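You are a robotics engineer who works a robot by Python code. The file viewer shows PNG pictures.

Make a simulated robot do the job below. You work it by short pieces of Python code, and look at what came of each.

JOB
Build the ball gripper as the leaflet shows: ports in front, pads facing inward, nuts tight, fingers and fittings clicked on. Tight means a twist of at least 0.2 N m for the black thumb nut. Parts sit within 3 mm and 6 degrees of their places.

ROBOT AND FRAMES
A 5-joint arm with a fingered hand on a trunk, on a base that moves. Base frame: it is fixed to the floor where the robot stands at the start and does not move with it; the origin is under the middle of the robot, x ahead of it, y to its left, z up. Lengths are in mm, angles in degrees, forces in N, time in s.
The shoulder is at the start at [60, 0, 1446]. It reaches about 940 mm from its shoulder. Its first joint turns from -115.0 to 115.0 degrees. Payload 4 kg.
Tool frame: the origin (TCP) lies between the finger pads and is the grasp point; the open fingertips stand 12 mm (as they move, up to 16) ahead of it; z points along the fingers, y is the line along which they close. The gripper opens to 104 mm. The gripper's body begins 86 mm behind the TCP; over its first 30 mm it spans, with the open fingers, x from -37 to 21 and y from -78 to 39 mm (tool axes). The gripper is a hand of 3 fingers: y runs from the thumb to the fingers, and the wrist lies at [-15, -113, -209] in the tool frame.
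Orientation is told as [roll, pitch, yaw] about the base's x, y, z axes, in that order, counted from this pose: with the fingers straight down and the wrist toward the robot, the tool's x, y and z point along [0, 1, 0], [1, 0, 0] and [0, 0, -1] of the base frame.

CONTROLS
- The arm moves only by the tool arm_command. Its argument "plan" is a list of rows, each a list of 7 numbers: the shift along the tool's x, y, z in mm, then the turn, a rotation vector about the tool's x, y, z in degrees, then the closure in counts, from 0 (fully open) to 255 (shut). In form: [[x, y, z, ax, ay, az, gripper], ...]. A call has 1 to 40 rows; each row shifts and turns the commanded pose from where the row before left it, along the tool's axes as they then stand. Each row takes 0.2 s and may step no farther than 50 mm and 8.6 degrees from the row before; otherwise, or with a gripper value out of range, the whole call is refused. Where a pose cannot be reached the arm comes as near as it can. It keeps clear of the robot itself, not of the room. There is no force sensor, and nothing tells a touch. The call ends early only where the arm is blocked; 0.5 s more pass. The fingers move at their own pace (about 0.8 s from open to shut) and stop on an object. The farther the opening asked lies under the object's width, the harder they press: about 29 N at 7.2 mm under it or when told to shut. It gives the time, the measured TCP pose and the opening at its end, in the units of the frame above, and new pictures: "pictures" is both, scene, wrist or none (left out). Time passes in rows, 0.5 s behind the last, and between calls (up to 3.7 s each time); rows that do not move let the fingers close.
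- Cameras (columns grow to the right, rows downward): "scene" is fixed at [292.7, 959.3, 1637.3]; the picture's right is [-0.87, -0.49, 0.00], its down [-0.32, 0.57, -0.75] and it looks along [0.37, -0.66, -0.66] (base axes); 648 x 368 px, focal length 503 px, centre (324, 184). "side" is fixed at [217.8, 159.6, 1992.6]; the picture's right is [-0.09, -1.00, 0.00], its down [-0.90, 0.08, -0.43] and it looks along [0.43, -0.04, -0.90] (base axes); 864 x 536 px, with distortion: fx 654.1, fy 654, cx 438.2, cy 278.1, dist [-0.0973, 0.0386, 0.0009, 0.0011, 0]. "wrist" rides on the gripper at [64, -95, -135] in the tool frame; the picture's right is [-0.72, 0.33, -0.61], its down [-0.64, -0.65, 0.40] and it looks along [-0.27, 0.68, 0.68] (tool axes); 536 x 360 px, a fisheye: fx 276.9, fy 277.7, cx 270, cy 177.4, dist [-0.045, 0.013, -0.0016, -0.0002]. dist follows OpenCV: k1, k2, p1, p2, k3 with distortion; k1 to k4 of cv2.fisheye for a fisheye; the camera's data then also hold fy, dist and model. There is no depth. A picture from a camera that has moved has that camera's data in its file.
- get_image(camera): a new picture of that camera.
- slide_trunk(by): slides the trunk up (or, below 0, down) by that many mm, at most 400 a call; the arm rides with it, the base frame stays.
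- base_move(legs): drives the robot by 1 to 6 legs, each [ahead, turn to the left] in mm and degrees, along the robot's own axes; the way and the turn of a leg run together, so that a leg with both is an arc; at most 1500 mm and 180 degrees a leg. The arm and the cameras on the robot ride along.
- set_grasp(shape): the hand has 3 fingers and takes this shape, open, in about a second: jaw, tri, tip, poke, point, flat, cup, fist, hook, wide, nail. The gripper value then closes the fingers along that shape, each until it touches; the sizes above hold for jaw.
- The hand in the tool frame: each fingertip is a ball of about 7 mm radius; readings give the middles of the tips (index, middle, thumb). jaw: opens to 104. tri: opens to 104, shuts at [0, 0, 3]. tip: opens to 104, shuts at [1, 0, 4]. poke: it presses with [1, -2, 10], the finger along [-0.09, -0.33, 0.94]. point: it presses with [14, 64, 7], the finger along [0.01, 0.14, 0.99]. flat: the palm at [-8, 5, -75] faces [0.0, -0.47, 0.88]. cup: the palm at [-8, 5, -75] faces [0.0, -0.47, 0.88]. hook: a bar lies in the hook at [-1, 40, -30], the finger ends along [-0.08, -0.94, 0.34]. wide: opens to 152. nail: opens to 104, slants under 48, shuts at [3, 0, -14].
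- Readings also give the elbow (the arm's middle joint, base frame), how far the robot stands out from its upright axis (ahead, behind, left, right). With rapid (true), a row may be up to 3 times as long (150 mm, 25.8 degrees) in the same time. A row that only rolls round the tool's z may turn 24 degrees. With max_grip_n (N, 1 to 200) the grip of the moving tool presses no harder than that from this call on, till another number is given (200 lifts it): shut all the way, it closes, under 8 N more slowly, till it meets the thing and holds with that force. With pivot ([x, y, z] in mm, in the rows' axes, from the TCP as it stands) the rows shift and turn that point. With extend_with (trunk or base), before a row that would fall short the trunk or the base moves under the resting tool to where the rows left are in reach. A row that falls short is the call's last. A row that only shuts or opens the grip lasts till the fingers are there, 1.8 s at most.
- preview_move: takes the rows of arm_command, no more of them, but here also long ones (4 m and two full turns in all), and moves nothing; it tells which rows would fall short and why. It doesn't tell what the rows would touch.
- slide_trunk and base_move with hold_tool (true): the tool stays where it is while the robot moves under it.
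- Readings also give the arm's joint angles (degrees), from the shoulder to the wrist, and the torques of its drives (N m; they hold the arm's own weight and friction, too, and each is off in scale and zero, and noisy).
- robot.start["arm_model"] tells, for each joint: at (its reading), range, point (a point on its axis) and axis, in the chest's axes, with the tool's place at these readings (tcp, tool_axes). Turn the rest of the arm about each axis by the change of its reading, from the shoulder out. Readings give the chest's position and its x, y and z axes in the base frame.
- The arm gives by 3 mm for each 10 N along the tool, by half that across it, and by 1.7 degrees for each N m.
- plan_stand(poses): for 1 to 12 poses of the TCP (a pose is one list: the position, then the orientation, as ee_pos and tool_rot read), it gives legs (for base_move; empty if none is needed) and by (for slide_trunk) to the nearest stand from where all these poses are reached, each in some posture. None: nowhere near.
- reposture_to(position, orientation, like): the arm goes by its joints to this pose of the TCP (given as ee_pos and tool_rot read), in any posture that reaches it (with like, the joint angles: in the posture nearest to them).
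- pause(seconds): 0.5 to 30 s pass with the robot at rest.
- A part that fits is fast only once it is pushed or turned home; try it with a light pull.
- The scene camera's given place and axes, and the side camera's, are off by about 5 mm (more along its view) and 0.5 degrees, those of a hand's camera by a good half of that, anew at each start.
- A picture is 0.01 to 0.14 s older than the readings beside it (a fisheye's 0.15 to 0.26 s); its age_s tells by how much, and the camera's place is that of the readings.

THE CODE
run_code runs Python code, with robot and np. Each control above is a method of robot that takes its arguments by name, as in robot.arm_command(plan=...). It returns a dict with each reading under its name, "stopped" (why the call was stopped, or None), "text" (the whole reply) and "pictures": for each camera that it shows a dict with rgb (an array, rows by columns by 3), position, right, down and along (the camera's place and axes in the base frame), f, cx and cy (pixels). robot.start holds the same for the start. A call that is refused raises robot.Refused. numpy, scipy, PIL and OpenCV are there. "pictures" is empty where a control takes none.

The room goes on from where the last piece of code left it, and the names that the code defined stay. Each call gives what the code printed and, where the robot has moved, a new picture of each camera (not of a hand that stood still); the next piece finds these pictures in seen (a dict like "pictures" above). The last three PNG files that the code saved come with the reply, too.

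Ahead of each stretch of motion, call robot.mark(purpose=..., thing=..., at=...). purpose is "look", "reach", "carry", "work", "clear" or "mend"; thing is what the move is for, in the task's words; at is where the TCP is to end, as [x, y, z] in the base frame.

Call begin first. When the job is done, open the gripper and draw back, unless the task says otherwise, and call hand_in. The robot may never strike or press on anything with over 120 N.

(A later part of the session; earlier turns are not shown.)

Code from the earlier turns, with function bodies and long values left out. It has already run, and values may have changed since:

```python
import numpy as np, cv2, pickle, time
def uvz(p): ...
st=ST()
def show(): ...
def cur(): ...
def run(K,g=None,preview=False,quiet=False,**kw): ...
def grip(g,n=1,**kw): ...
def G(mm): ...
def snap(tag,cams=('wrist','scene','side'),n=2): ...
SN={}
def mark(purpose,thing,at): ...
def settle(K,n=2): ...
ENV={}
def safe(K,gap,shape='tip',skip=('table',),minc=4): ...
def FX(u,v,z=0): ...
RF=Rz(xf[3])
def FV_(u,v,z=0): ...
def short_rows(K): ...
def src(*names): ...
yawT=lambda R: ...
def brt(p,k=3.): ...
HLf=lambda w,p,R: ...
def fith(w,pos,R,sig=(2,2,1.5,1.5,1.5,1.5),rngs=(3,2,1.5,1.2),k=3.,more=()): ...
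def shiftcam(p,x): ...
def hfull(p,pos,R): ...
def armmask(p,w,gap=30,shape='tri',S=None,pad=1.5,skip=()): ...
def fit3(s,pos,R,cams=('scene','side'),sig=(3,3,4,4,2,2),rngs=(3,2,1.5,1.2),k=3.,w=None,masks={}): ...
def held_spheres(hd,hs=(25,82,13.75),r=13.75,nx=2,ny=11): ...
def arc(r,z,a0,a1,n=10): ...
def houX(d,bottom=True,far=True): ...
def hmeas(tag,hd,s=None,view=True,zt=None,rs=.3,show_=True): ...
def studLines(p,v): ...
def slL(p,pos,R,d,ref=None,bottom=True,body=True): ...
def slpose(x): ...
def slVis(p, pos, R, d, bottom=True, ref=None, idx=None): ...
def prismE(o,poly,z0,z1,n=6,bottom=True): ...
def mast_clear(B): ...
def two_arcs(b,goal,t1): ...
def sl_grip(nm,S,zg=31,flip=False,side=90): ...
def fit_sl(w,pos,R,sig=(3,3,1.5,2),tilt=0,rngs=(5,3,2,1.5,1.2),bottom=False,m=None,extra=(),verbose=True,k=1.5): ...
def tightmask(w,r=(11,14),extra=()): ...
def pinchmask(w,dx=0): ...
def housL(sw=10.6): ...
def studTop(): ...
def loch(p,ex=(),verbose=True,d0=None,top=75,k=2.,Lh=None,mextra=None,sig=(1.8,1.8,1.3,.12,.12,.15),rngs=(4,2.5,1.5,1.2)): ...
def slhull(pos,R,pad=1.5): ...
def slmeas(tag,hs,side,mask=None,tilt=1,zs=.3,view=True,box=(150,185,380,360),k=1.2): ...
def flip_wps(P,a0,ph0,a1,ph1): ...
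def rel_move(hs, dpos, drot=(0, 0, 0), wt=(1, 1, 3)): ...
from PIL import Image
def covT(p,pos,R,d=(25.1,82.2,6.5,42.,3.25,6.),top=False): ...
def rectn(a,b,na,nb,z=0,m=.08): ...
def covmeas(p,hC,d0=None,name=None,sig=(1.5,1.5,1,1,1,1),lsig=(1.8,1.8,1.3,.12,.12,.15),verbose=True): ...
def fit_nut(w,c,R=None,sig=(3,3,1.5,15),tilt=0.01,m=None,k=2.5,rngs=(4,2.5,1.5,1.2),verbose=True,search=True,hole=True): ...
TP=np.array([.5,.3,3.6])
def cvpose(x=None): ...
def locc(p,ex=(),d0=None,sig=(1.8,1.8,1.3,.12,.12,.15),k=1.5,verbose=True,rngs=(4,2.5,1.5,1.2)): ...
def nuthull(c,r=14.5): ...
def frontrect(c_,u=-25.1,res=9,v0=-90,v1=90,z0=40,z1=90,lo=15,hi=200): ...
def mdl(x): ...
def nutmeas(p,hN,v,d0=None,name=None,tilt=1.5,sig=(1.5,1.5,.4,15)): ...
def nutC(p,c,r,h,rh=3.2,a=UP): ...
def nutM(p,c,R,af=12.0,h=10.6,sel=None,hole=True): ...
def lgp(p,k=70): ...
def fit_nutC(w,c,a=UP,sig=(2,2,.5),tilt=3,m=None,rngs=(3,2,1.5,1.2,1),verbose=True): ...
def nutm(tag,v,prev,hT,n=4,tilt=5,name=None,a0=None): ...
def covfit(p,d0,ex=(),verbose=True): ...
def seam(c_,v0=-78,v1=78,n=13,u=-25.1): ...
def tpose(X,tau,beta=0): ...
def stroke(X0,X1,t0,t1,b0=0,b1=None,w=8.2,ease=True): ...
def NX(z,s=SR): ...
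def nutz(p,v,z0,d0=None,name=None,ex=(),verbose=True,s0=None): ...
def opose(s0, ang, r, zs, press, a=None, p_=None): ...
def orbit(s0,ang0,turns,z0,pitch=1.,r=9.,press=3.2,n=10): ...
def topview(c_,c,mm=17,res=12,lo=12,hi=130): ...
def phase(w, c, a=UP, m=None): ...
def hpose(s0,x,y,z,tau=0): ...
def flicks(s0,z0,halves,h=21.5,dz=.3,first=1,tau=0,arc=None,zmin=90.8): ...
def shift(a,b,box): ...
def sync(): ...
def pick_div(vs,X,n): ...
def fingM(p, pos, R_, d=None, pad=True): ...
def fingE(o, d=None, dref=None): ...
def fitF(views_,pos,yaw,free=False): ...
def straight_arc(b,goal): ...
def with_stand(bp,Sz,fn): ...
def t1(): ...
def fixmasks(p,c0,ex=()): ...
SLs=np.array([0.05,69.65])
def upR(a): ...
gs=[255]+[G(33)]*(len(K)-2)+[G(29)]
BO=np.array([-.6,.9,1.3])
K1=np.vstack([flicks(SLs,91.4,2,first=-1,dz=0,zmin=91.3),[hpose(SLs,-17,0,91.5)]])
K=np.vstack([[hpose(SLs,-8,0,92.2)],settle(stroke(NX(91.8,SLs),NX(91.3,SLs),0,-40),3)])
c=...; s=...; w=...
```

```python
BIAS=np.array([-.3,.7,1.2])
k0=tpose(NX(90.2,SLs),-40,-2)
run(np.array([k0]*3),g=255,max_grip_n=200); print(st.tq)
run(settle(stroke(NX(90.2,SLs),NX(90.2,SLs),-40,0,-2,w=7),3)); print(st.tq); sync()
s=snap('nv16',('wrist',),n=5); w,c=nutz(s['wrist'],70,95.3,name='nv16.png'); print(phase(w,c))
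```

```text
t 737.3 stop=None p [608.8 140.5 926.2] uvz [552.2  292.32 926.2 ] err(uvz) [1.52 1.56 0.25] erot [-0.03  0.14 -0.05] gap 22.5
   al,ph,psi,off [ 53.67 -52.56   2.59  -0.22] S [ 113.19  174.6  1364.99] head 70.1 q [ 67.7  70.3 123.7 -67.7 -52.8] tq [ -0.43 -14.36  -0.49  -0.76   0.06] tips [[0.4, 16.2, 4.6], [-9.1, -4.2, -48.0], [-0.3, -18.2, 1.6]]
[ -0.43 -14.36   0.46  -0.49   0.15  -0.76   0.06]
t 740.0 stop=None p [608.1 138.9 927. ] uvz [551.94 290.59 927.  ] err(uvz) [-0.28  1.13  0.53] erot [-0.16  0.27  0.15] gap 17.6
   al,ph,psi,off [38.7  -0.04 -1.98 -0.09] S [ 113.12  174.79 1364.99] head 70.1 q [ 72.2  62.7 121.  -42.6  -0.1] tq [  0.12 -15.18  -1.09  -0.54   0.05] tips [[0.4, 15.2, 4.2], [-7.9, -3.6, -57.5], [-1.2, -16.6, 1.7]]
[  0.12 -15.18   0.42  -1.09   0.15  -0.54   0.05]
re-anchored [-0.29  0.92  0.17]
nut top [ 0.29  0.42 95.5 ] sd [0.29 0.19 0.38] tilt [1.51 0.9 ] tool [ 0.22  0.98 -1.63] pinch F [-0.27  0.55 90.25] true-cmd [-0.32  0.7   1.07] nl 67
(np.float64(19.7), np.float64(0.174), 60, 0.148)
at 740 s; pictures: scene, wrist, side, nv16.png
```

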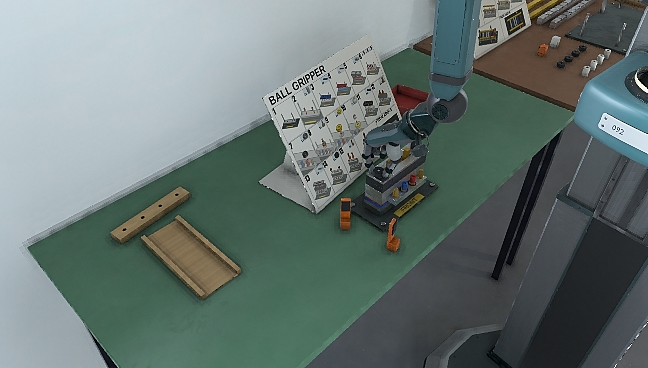

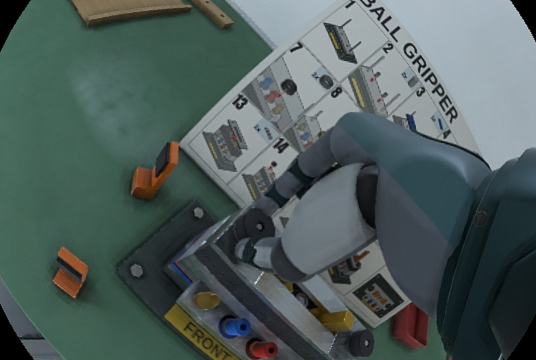

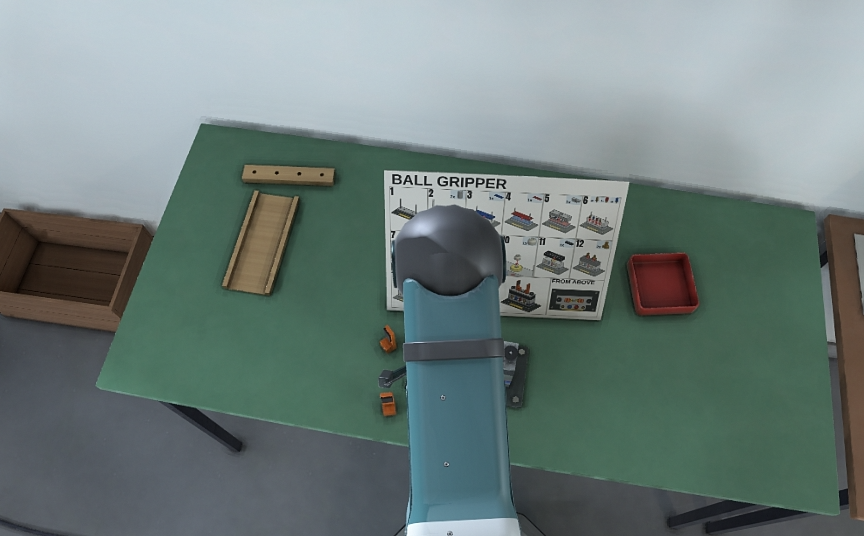

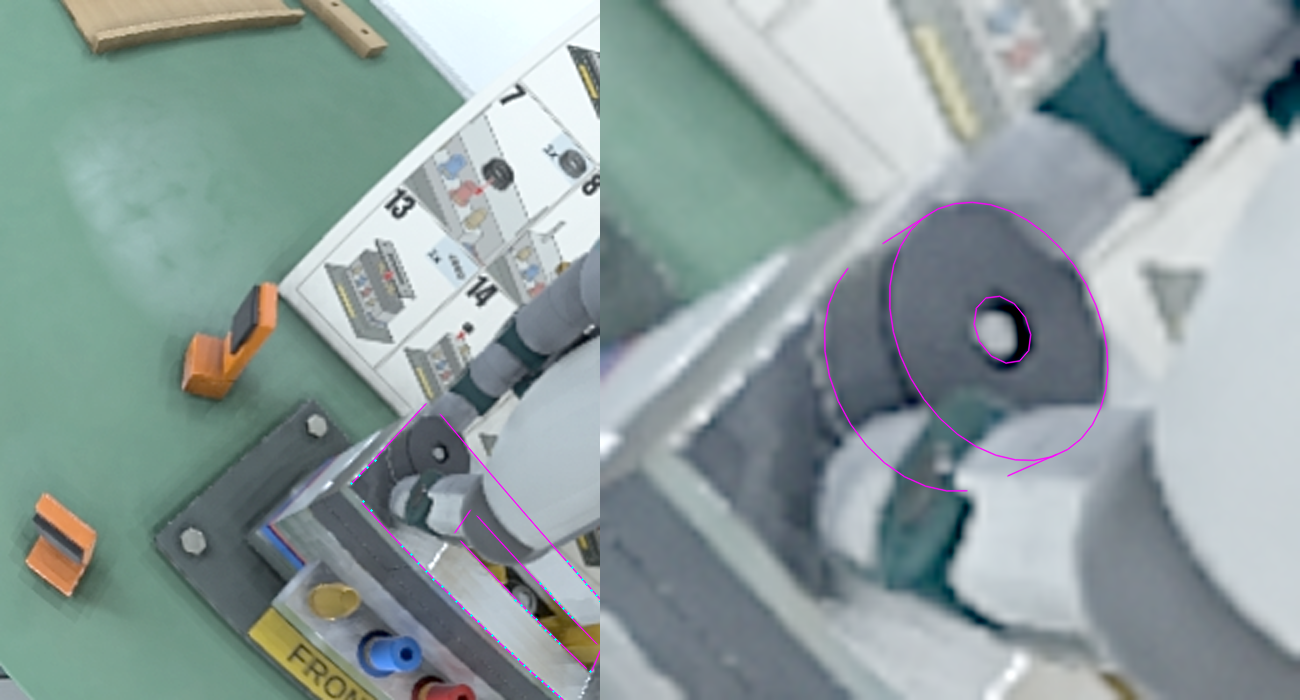

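```python
run(settle(stroke(NX(90.2,SLs),NX(90.2,SLs),0,20,-2,w=7),1)); print(st.tq)
if st.tq[6]<.2:
    run(settle(stroke(NX(90.2,SLs),NX(90.2,SLs),20,40,-2,w=7),2)); print(st.tq)
sync()
s=snap('nv17',('wrist',),n=5); w,c=nutz(s['wrist'],70,95.3,name='nv17.png'); print(phase(w,c))
```

```text
t 741.8 stop=None p [607.6 137.6 927.3] uvz [551.79 289.21 927.3 ] err(uvz) [0.05 0.73 1.22] erot [-0.02 -0.1   0.18] gap 15.2
   al,ph,psi,off [43.29 29.82 -4.24  0.08] S [ 114.04  175.24 1365.68] head 70.1 q [ 74.3  66.  123.  -52.3  29.8] tq [  0.51 -14.67   0.5   -0.21   0.02] tips [[1.1, 13.6, 3.5], [-7.9, -3.6, -57.5], [-0.9, -14.0, 2.2]]
[  0.51 -14.67   0.45   0.5    0.14  -0.21   0.02]
t 743.5 stop=None p [606.4 139.  928.8] uvz [550.27 290.25 928.8 ] err(uvz) [-0.58  2.36  3.49] erot [-0.07  0.27  0.27] gap 8.7
   al,ph,psi,off [53.53 52.76 -4.84 -0.07] S [ 114.11  175.37 1366.99] head 70.1 q [ 74.9  73.7 123.6 -70.7  52.8] tq [ 2.07 -9.38  0.91  1.17 -0.22] tips [[2.2, 13.7, 5.2], [-7.9, -3.6, -57.5], [-9.0, -8.4, 1.0]]
[ 2.07 -9.38  0.51  0.91  0.13  1.17 -0.22]
re-anchored [-0.2  -0.67  0.39]
nut top [ 0.3  -0.06 95.44] sd [0.3  0.14 0.42] tilt [1.27 0.69] tool [1.03 2.65 0.53] pinch F [-0.9   2.42 92.66] true-cmd [-1.03  4.14  3.29] nl 5
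(np.float64(26.5), np.float64(0.034), 60, 0.155)
at 744 s; pictures: scene, wrist, side, nv17.png
```

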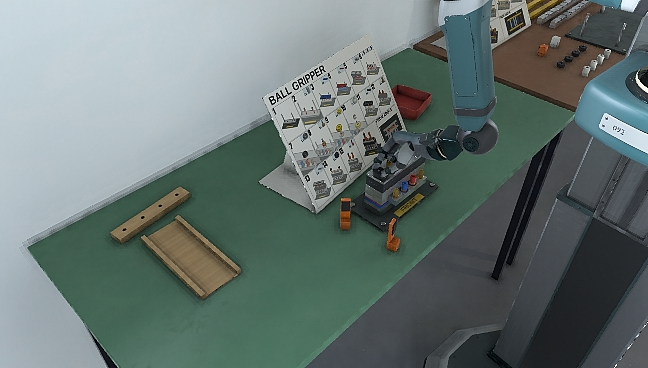

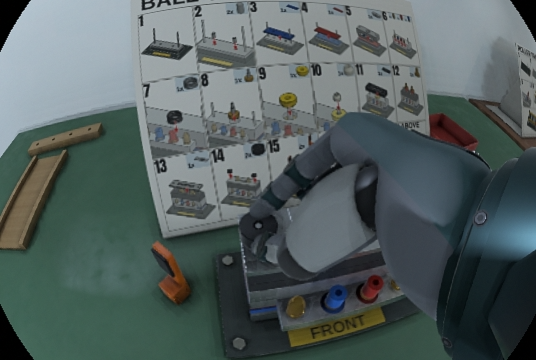

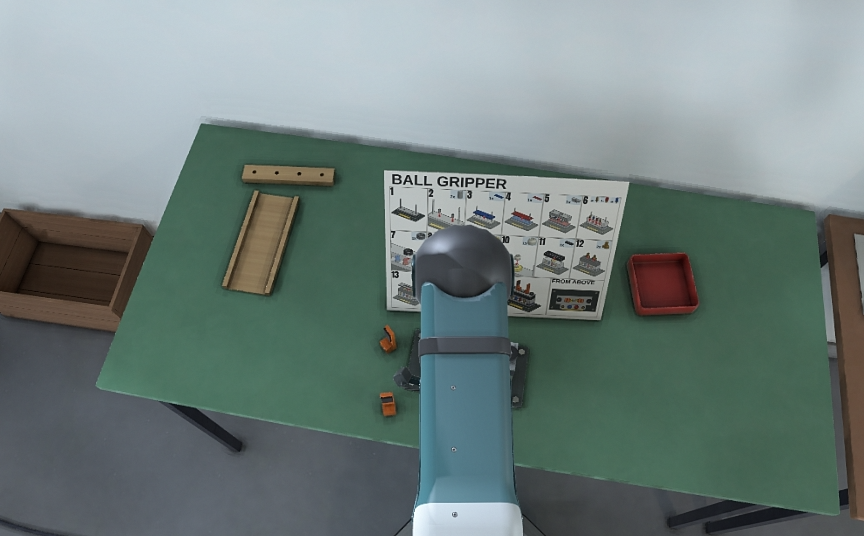

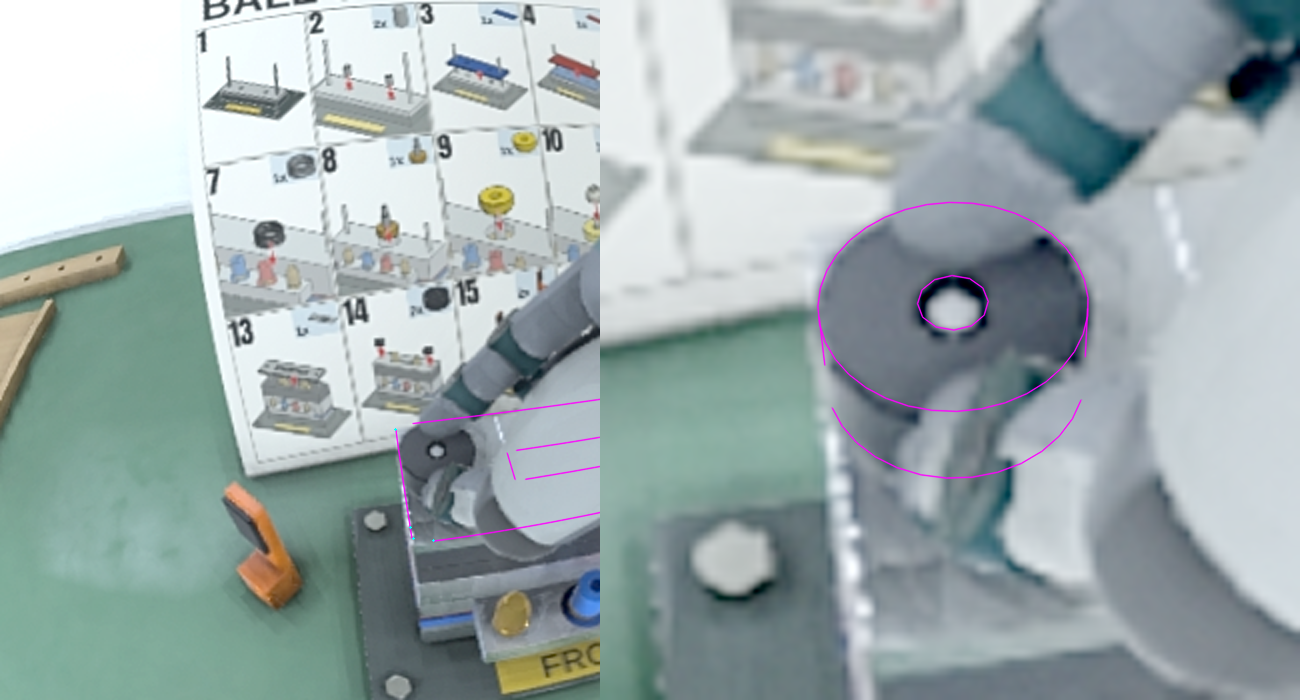

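```python
k=cur()
K=np.vstack([[np.r_[k[:3]+[0,0,1.5],k[3:]]]*2,settle(stroke(NX(92.5,SLs),NX(90.6,SLs),40,-17,-1),2)])
run(K,g=G(33)); sync(); tq0=st.tq.copy()
s=snap('nv18',('wrist',),n=5); w,c=nutz(s['wrist'],70,95.3,name='nv18.png'); print(phase(w,c),st.tq)
```

```text
t 747.2 stop=None p [608.2 137.  926.8] uvz [552.52 288.78 926.8 ] err(uvz) [ 0.63 -1.52 -0.07] erot [-0.04  0.22  0.14] gap 33.7
   al,ph,psi,off [ 40.92 -26.67  -0.19   0.28] S [ 114.06  174.83 1366.41] head 70.1 q [ 70.1  63.2 121.5 -45.6 -26.5] tq [ -0.09 -14.41  -1.68  -0.46   0.03] tips [[0.9, 24.2, 4.8], [-8.9, -3.6, -47.0], [-0.2, -24.9, 3.2]]
nut top [ 0.17  0.1  95.6 ] sd [0.3  0.15 0.27] tilt [1.6  0.23] tool [-0.18  1.07 -1.18] pinch F [ 0.03 -0.91 90.82] true-cmd [-0.3   0.14  1.42] nl 61
(np.float64(21.1), np.float64(0.103), 109, 0.146) [ -0.09 -14.41   0.63  -1.68   0.14  -0.46   0.03]
at 747 s; pictures: scene, wrist, side, nv18.png
```

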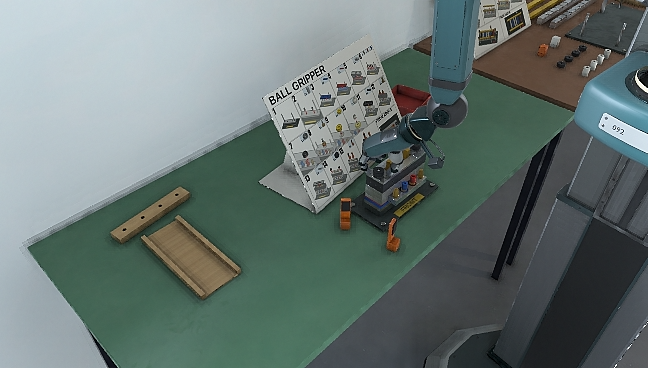

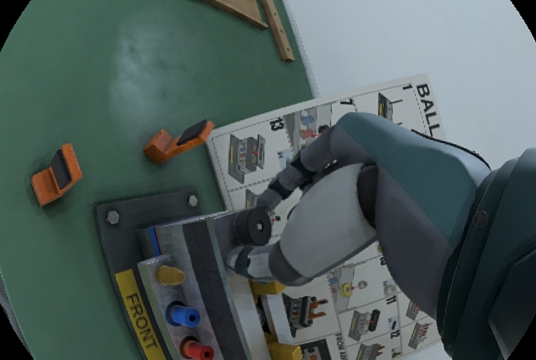

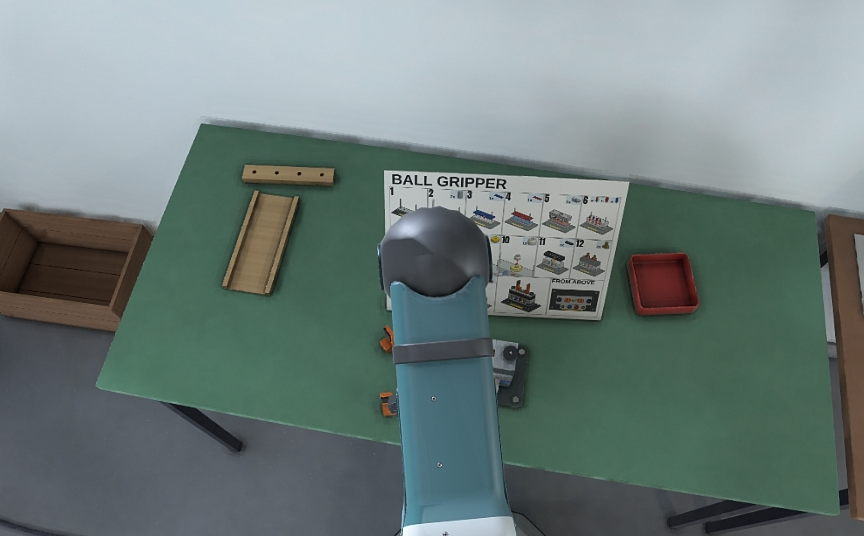

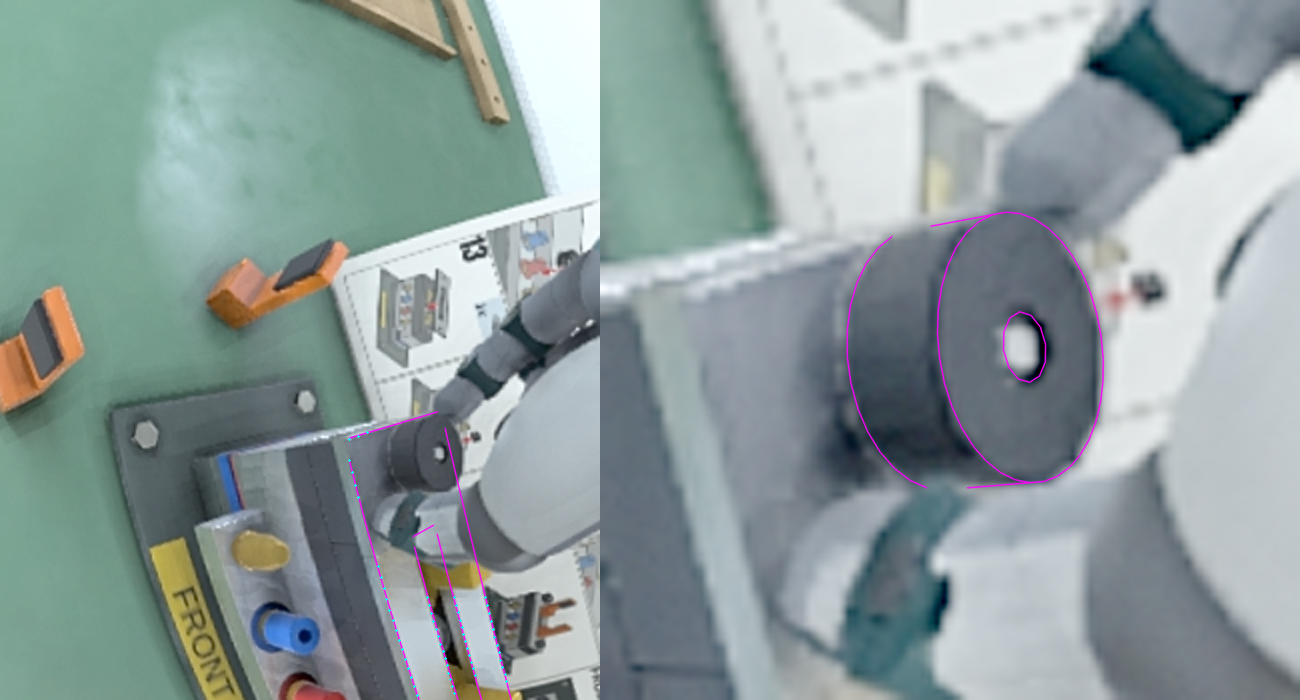

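```python
src('tpose','stroke','NX','run','grip','sync','path','settle','mark','show','tb','safe','short_rows','nutz','fit_nutC','phase','locc')
show()
```

```text
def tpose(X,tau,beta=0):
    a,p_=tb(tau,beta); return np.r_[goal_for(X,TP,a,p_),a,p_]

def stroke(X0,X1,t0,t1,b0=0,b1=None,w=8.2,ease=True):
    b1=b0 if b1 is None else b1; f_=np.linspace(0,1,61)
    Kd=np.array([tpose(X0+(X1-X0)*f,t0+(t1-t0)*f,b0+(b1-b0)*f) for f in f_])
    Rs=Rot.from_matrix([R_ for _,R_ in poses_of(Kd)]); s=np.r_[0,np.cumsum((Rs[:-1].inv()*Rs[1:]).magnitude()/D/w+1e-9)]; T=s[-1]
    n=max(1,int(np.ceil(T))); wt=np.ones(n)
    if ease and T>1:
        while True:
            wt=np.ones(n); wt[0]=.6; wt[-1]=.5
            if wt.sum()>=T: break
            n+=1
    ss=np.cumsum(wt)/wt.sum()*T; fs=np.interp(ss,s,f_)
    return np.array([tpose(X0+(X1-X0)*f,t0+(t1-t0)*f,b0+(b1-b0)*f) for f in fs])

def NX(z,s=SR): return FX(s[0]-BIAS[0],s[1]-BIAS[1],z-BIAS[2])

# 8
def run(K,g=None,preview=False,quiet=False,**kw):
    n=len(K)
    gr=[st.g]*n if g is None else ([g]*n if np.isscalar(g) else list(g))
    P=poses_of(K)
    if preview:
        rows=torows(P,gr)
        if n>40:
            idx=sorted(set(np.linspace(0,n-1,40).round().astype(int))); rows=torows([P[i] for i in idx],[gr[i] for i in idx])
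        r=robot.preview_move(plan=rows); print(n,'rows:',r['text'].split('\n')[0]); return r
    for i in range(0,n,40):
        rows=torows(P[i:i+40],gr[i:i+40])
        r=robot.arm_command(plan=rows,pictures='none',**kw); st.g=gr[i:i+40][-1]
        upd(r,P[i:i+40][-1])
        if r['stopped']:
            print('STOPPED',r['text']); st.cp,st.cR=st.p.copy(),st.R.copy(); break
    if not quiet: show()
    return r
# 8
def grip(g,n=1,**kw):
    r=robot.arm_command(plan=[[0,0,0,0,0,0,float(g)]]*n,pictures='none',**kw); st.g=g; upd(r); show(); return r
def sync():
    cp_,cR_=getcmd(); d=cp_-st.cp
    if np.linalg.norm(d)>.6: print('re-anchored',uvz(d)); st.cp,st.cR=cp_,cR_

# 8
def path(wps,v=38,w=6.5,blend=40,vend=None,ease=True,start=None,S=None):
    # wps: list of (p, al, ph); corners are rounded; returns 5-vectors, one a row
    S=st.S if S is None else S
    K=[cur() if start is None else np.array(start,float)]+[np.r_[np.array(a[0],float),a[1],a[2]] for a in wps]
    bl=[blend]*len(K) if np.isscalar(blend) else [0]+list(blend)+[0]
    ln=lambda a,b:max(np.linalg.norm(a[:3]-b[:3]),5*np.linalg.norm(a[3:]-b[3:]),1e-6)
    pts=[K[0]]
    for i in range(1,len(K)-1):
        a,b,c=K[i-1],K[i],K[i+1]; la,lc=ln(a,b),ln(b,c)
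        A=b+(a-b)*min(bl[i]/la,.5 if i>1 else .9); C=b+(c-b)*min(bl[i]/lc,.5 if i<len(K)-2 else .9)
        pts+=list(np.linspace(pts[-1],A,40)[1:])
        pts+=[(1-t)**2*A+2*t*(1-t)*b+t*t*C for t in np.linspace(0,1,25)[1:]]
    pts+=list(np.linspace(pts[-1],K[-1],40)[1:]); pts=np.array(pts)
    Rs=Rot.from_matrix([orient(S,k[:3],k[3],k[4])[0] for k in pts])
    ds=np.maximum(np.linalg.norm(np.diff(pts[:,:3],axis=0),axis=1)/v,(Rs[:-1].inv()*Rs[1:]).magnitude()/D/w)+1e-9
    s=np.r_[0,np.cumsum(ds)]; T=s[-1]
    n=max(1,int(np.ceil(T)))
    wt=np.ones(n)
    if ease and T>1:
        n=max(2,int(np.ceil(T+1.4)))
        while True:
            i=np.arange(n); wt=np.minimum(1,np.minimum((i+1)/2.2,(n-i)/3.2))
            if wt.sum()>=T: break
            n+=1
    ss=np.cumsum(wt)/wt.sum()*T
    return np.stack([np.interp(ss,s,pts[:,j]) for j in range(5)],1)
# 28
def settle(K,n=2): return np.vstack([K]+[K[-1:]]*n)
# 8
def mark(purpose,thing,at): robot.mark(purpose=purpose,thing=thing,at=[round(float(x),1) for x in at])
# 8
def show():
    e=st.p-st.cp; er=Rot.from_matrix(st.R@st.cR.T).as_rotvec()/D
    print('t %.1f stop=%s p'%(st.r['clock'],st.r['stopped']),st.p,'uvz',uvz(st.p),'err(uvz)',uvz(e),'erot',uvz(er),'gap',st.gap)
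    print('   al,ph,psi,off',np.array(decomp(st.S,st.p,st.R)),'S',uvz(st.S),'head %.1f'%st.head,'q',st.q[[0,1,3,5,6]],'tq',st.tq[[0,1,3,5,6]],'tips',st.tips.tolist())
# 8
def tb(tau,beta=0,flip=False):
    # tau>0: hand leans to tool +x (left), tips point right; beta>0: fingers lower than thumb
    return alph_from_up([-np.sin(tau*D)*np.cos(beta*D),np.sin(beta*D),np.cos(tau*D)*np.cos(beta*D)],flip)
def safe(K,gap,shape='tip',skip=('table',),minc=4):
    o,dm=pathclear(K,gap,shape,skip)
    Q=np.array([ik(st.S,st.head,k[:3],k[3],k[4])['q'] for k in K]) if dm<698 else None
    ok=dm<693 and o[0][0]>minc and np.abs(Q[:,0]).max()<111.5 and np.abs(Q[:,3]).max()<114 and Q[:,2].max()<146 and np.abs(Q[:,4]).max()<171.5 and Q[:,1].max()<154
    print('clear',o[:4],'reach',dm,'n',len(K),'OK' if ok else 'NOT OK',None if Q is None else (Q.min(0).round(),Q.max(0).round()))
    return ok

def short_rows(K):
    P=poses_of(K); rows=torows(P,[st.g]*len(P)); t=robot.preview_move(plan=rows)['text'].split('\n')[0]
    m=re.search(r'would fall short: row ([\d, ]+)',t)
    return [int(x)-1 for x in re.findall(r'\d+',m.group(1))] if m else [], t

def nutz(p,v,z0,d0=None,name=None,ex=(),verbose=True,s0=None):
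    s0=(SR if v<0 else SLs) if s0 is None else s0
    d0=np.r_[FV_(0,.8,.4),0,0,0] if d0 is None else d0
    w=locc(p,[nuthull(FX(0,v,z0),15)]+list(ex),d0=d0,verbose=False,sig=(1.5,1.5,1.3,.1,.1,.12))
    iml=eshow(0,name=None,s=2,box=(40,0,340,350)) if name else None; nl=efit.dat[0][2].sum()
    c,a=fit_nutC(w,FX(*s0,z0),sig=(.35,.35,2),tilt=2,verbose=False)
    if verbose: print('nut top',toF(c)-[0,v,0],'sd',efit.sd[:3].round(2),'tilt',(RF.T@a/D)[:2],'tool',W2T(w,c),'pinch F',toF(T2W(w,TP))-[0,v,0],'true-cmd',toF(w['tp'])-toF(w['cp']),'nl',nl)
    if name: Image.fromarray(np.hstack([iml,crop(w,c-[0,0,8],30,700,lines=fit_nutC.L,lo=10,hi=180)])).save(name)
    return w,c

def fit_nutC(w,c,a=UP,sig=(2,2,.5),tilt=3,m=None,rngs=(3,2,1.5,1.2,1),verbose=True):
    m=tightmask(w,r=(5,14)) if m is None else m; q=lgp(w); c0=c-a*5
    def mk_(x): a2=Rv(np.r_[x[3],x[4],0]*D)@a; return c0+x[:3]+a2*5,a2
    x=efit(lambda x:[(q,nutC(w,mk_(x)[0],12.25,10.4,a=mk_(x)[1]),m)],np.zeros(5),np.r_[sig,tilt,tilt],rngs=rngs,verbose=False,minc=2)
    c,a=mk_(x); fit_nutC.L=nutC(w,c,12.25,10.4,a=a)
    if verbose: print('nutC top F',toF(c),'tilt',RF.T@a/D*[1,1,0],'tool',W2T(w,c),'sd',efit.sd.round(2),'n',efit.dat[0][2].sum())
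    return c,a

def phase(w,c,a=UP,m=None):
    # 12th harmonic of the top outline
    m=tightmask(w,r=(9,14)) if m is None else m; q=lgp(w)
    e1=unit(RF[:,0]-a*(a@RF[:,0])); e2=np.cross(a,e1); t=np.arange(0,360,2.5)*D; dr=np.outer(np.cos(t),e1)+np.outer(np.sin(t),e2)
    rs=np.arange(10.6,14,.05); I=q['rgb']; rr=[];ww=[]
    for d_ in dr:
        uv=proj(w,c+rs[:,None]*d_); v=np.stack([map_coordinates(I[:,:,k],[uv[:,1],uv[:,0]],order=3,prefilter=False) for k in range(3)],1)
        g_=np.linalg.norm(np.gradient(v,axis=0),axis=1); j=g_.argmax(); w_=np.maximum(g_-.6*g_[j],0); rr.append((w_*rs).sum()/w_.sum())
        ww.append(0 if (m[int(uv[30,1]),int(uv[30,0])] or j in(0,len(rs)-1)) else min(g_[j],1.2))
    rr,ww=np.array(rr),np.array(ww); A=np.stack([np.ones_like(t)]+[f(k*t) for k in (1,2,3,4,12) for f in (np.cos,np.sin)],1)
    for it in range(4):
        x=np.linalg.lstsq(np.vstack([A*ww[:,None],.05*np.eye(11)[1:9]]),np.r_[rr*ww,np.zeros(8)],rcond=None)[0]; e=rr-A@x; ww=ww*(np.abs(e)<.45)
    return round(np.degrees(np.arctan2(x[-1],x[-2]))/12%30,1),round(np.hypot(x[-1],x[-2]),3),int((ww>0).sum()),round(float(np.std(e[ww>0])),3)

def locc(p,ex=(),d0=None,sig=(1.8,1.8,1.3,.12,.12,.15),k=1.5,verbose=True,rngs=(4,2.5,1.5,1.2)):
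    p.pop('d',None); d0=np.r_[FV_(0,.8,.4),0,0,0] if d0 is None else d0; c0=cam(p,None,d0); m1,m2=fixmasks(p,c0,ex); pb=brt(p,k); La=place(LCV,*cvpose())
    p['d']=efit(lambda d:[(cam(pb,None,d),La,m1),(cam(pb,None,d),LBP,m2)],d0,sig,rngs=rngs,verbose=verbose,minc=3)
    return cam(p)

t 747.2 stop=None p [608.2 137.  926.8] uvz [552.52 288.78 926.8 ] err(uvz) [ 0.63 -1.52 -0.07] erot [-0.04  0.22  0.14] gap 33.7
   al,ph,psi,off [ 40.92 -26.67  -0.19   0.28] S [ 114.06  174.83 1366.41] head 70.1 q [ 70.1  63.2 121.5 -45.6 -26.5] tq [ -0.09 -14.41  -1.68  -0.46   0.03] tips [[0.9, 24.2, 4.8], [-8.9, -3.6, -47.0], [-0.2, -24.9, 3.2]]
at 747 s; pictures: none, as the robot has not moved
```

```python
ENV['nutL']=(FX(0,69.7,88),RF,[12.3,12.3,7.5])
snap('nL_a',('wrist','side','scene'))
p=SN['nL_a']['wrist'] if 'nL_a' in SN and isinstance(SN['nL_a'],dict) and 'wrist' in SN['nL_a'] else None
src('snap','upd','cur','G')
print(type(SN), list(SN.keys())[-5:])
print(cur(), tpose(NX(90.2,SLs),-17,-1), BIAS, TP)
```

```text
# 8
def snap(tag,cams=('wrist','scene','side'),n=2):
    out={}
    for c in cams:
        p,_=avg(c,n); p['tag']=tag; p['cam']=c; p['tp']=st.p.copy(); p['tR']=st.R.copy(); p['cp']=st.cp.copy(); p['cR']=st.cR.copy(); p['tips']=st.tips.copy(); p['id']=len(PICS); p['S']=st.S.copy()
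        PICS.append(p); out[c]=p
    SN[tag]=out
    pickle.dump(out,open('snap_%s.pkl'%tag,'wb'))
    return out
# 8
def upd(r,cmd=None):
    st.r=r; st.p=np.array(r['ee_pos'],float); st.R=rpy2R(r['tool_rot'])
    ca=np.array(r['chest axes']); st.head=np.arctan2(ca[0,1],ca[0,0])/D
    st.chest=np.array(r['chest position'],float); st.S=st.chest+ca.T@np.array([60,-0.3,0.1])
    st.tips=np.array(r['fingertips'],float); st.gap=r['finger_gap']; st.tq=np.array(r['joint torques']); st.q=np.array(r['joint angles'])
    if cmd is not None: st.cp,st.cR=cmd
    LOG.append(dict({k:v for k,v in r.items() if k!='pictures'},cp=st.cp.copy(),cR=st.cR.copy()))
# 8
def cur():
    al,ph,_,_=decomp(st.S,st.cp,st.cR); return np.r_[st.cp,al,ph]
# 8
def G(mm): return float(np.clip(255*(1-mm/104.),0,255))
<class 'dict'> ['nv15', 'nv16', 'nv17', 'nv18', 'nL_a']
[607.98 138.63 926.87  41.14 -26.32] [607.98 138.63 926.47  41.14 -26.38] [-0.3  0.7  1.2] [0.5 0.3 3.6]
at 747 s; pictures: none, as the robot has not moved
```

```python
p=SN['nL_a']['wrist']
w,c=nutz(p,70,95.2,name='nLa1.png',ex=[nuthull(FX(0,70,95.5))])
print(phase(w,c))
Image.fromarray(np.hstack([p['rgb'].astype(np.uint8)])).resize((1072,720)).save('nLa2.png')
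```

```text
nut top [ 0.18  0.16 95.6 ] sd [0.3  0.15 0.27] tilt [1.56 0.66] tool [-0.14  1.09 -1.19] pinch F [ 0.05 -0.91 90.82] true-cmd [-0.29  0.14  1.42] nl 61
(np.float64(20.3), np.float64(0.102), 107, 0.151)
at 747 s; pictures: nLa1.png, nLa2.png
```

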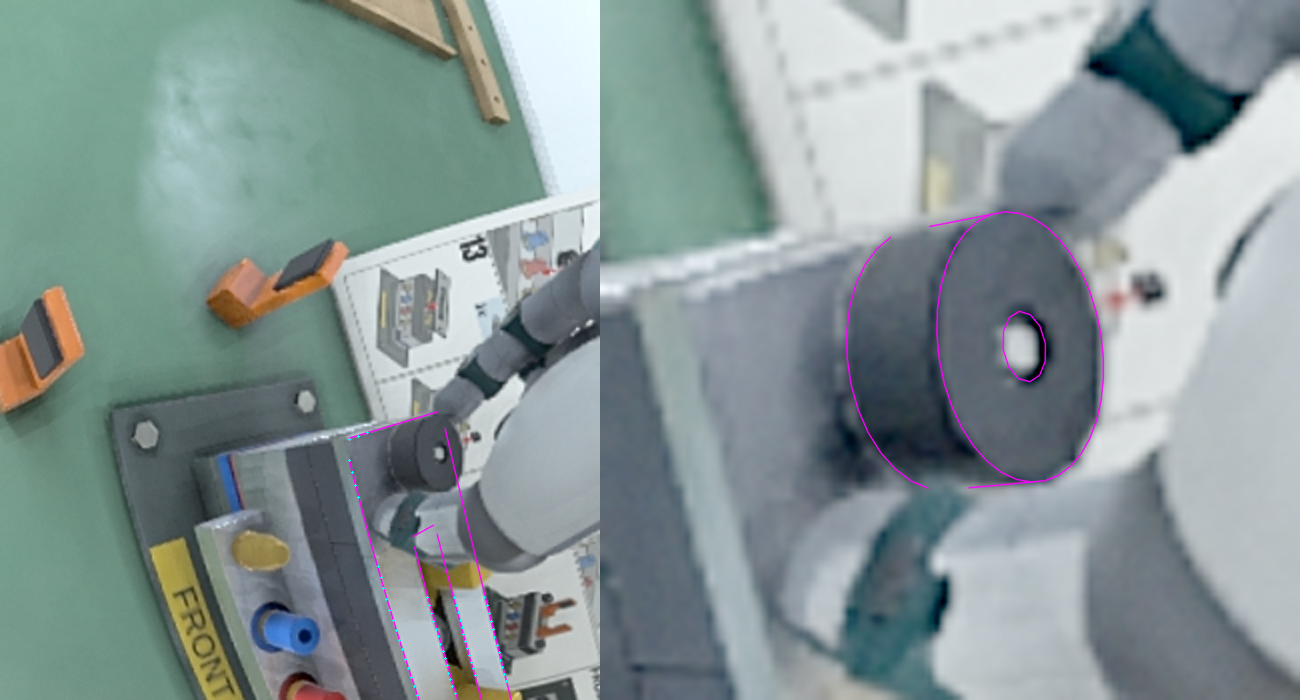

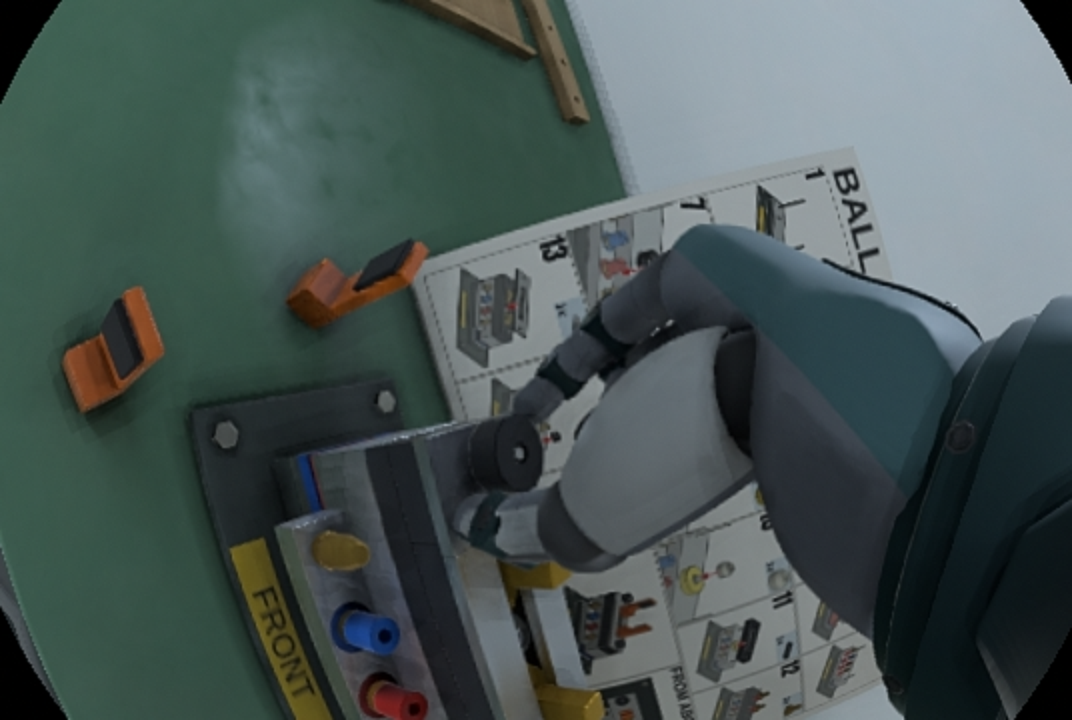

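```python
BIAS=np.array([-.3,.15,1.4])
X=NX(90.1,SLs); k=tpose(X,-17,-1); print(uvz(k[:3])-uvz(st.cp))
mark('work','black thumb nut',tpose(X,0,-1)[:3])
r=run(np.array([k]),g=[G(28)],max_grip_n=200)
r=grip(255,max_grip_n=200)
K=stroke(X,X,-17,0,-1,w=6); print(len(K))
r=run(settle(K,1)); 
snap('nL_b',('wrist',)); p=SN['nL_b']['wrist']
w,c=nutz(p,70,95.2,name='nLb1.png',ex=[nuthull(FX(0,70,95.5))]); print(phase(w,c))
```

```text
[-0.    0.55 -0.7 ]
t 748.3 stop=None p [608.6 139.8 925.1] uvz [552.19 291.59 925.1 ] err(uvz) [ 0.3   0.74 -1.07] erot [ 0.02  0.14 -0.09] gap 30.7
   al,ph,psi,off [ 41.01 -26.2    0.3   -0.08] S [ 113.84  174.88 1366.51] head 70.1 q [ 69.9  63.3 121.3 -45.6 -26.3] tq [  0.16 -13.46  -1.48  -0.28  -0.02] tips [[0.6, 21.7, 4.2], [-8.9, -3.6, -47.0], [0.0, -22.7, 3.6]]
t 749.6 stop=None p [607.4 139.5 926.2] uvz [551.11 290.99 926.2 ] err(uvz) [-0.78  0.15  0.03] erot [ 0.   -0.    0.11] gap 13.6
   al,ph,psi,off [ 41.14 -26.5    0.15   0.1 ] S [ 113.46  175.09 1366.4 ] head 70.1 q [ 69.9  63.3 121.4 -45.7 -26.3] tq [  1.05 -12.37  -0.69   0.5   -0.08] tips [[0.9, 12.9, 3.8], [-9.9, -3.2, -47.1], [-0.4, -15.5, 3.9]]
6
t 751.3 stop=None p [610.2 140.8 925.8] uvz [553.48 292.97 925.8 ] err(uvz) [ 1.2   2.94 -0.38] erot [ 0.14 -0.17  0.14] gap 5.9
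   al,ph,psi,off [38.2   0.25 -1.76 -0.07] S [ 114.29  175.01 1366.75] head 70.2 q [ 72.1  62.7 120.4 -41.2   0.2] tq [  2.24 -12.65   0.41   0.16  -0.22] tips [[1.7, 10.0, 4.4], [-8.0, -2.7, -59.9], [-10.8, -12.4, 1.0]]
nut top [ 0.16  0.09 95.52] sd [0.29 0.2  0.41] tilt [-0.9   2.18] tool [-2.02 -0.82 -1.61] pinch F [ 0.77  2.8  90.32] true-cmd [0.42 3.31 1.62] nl 73
(np.float64(22.8), np.float64(0.212), 44, 0.117)
at 751 s; pictures: scene, wrist, side, nLb1.png
```

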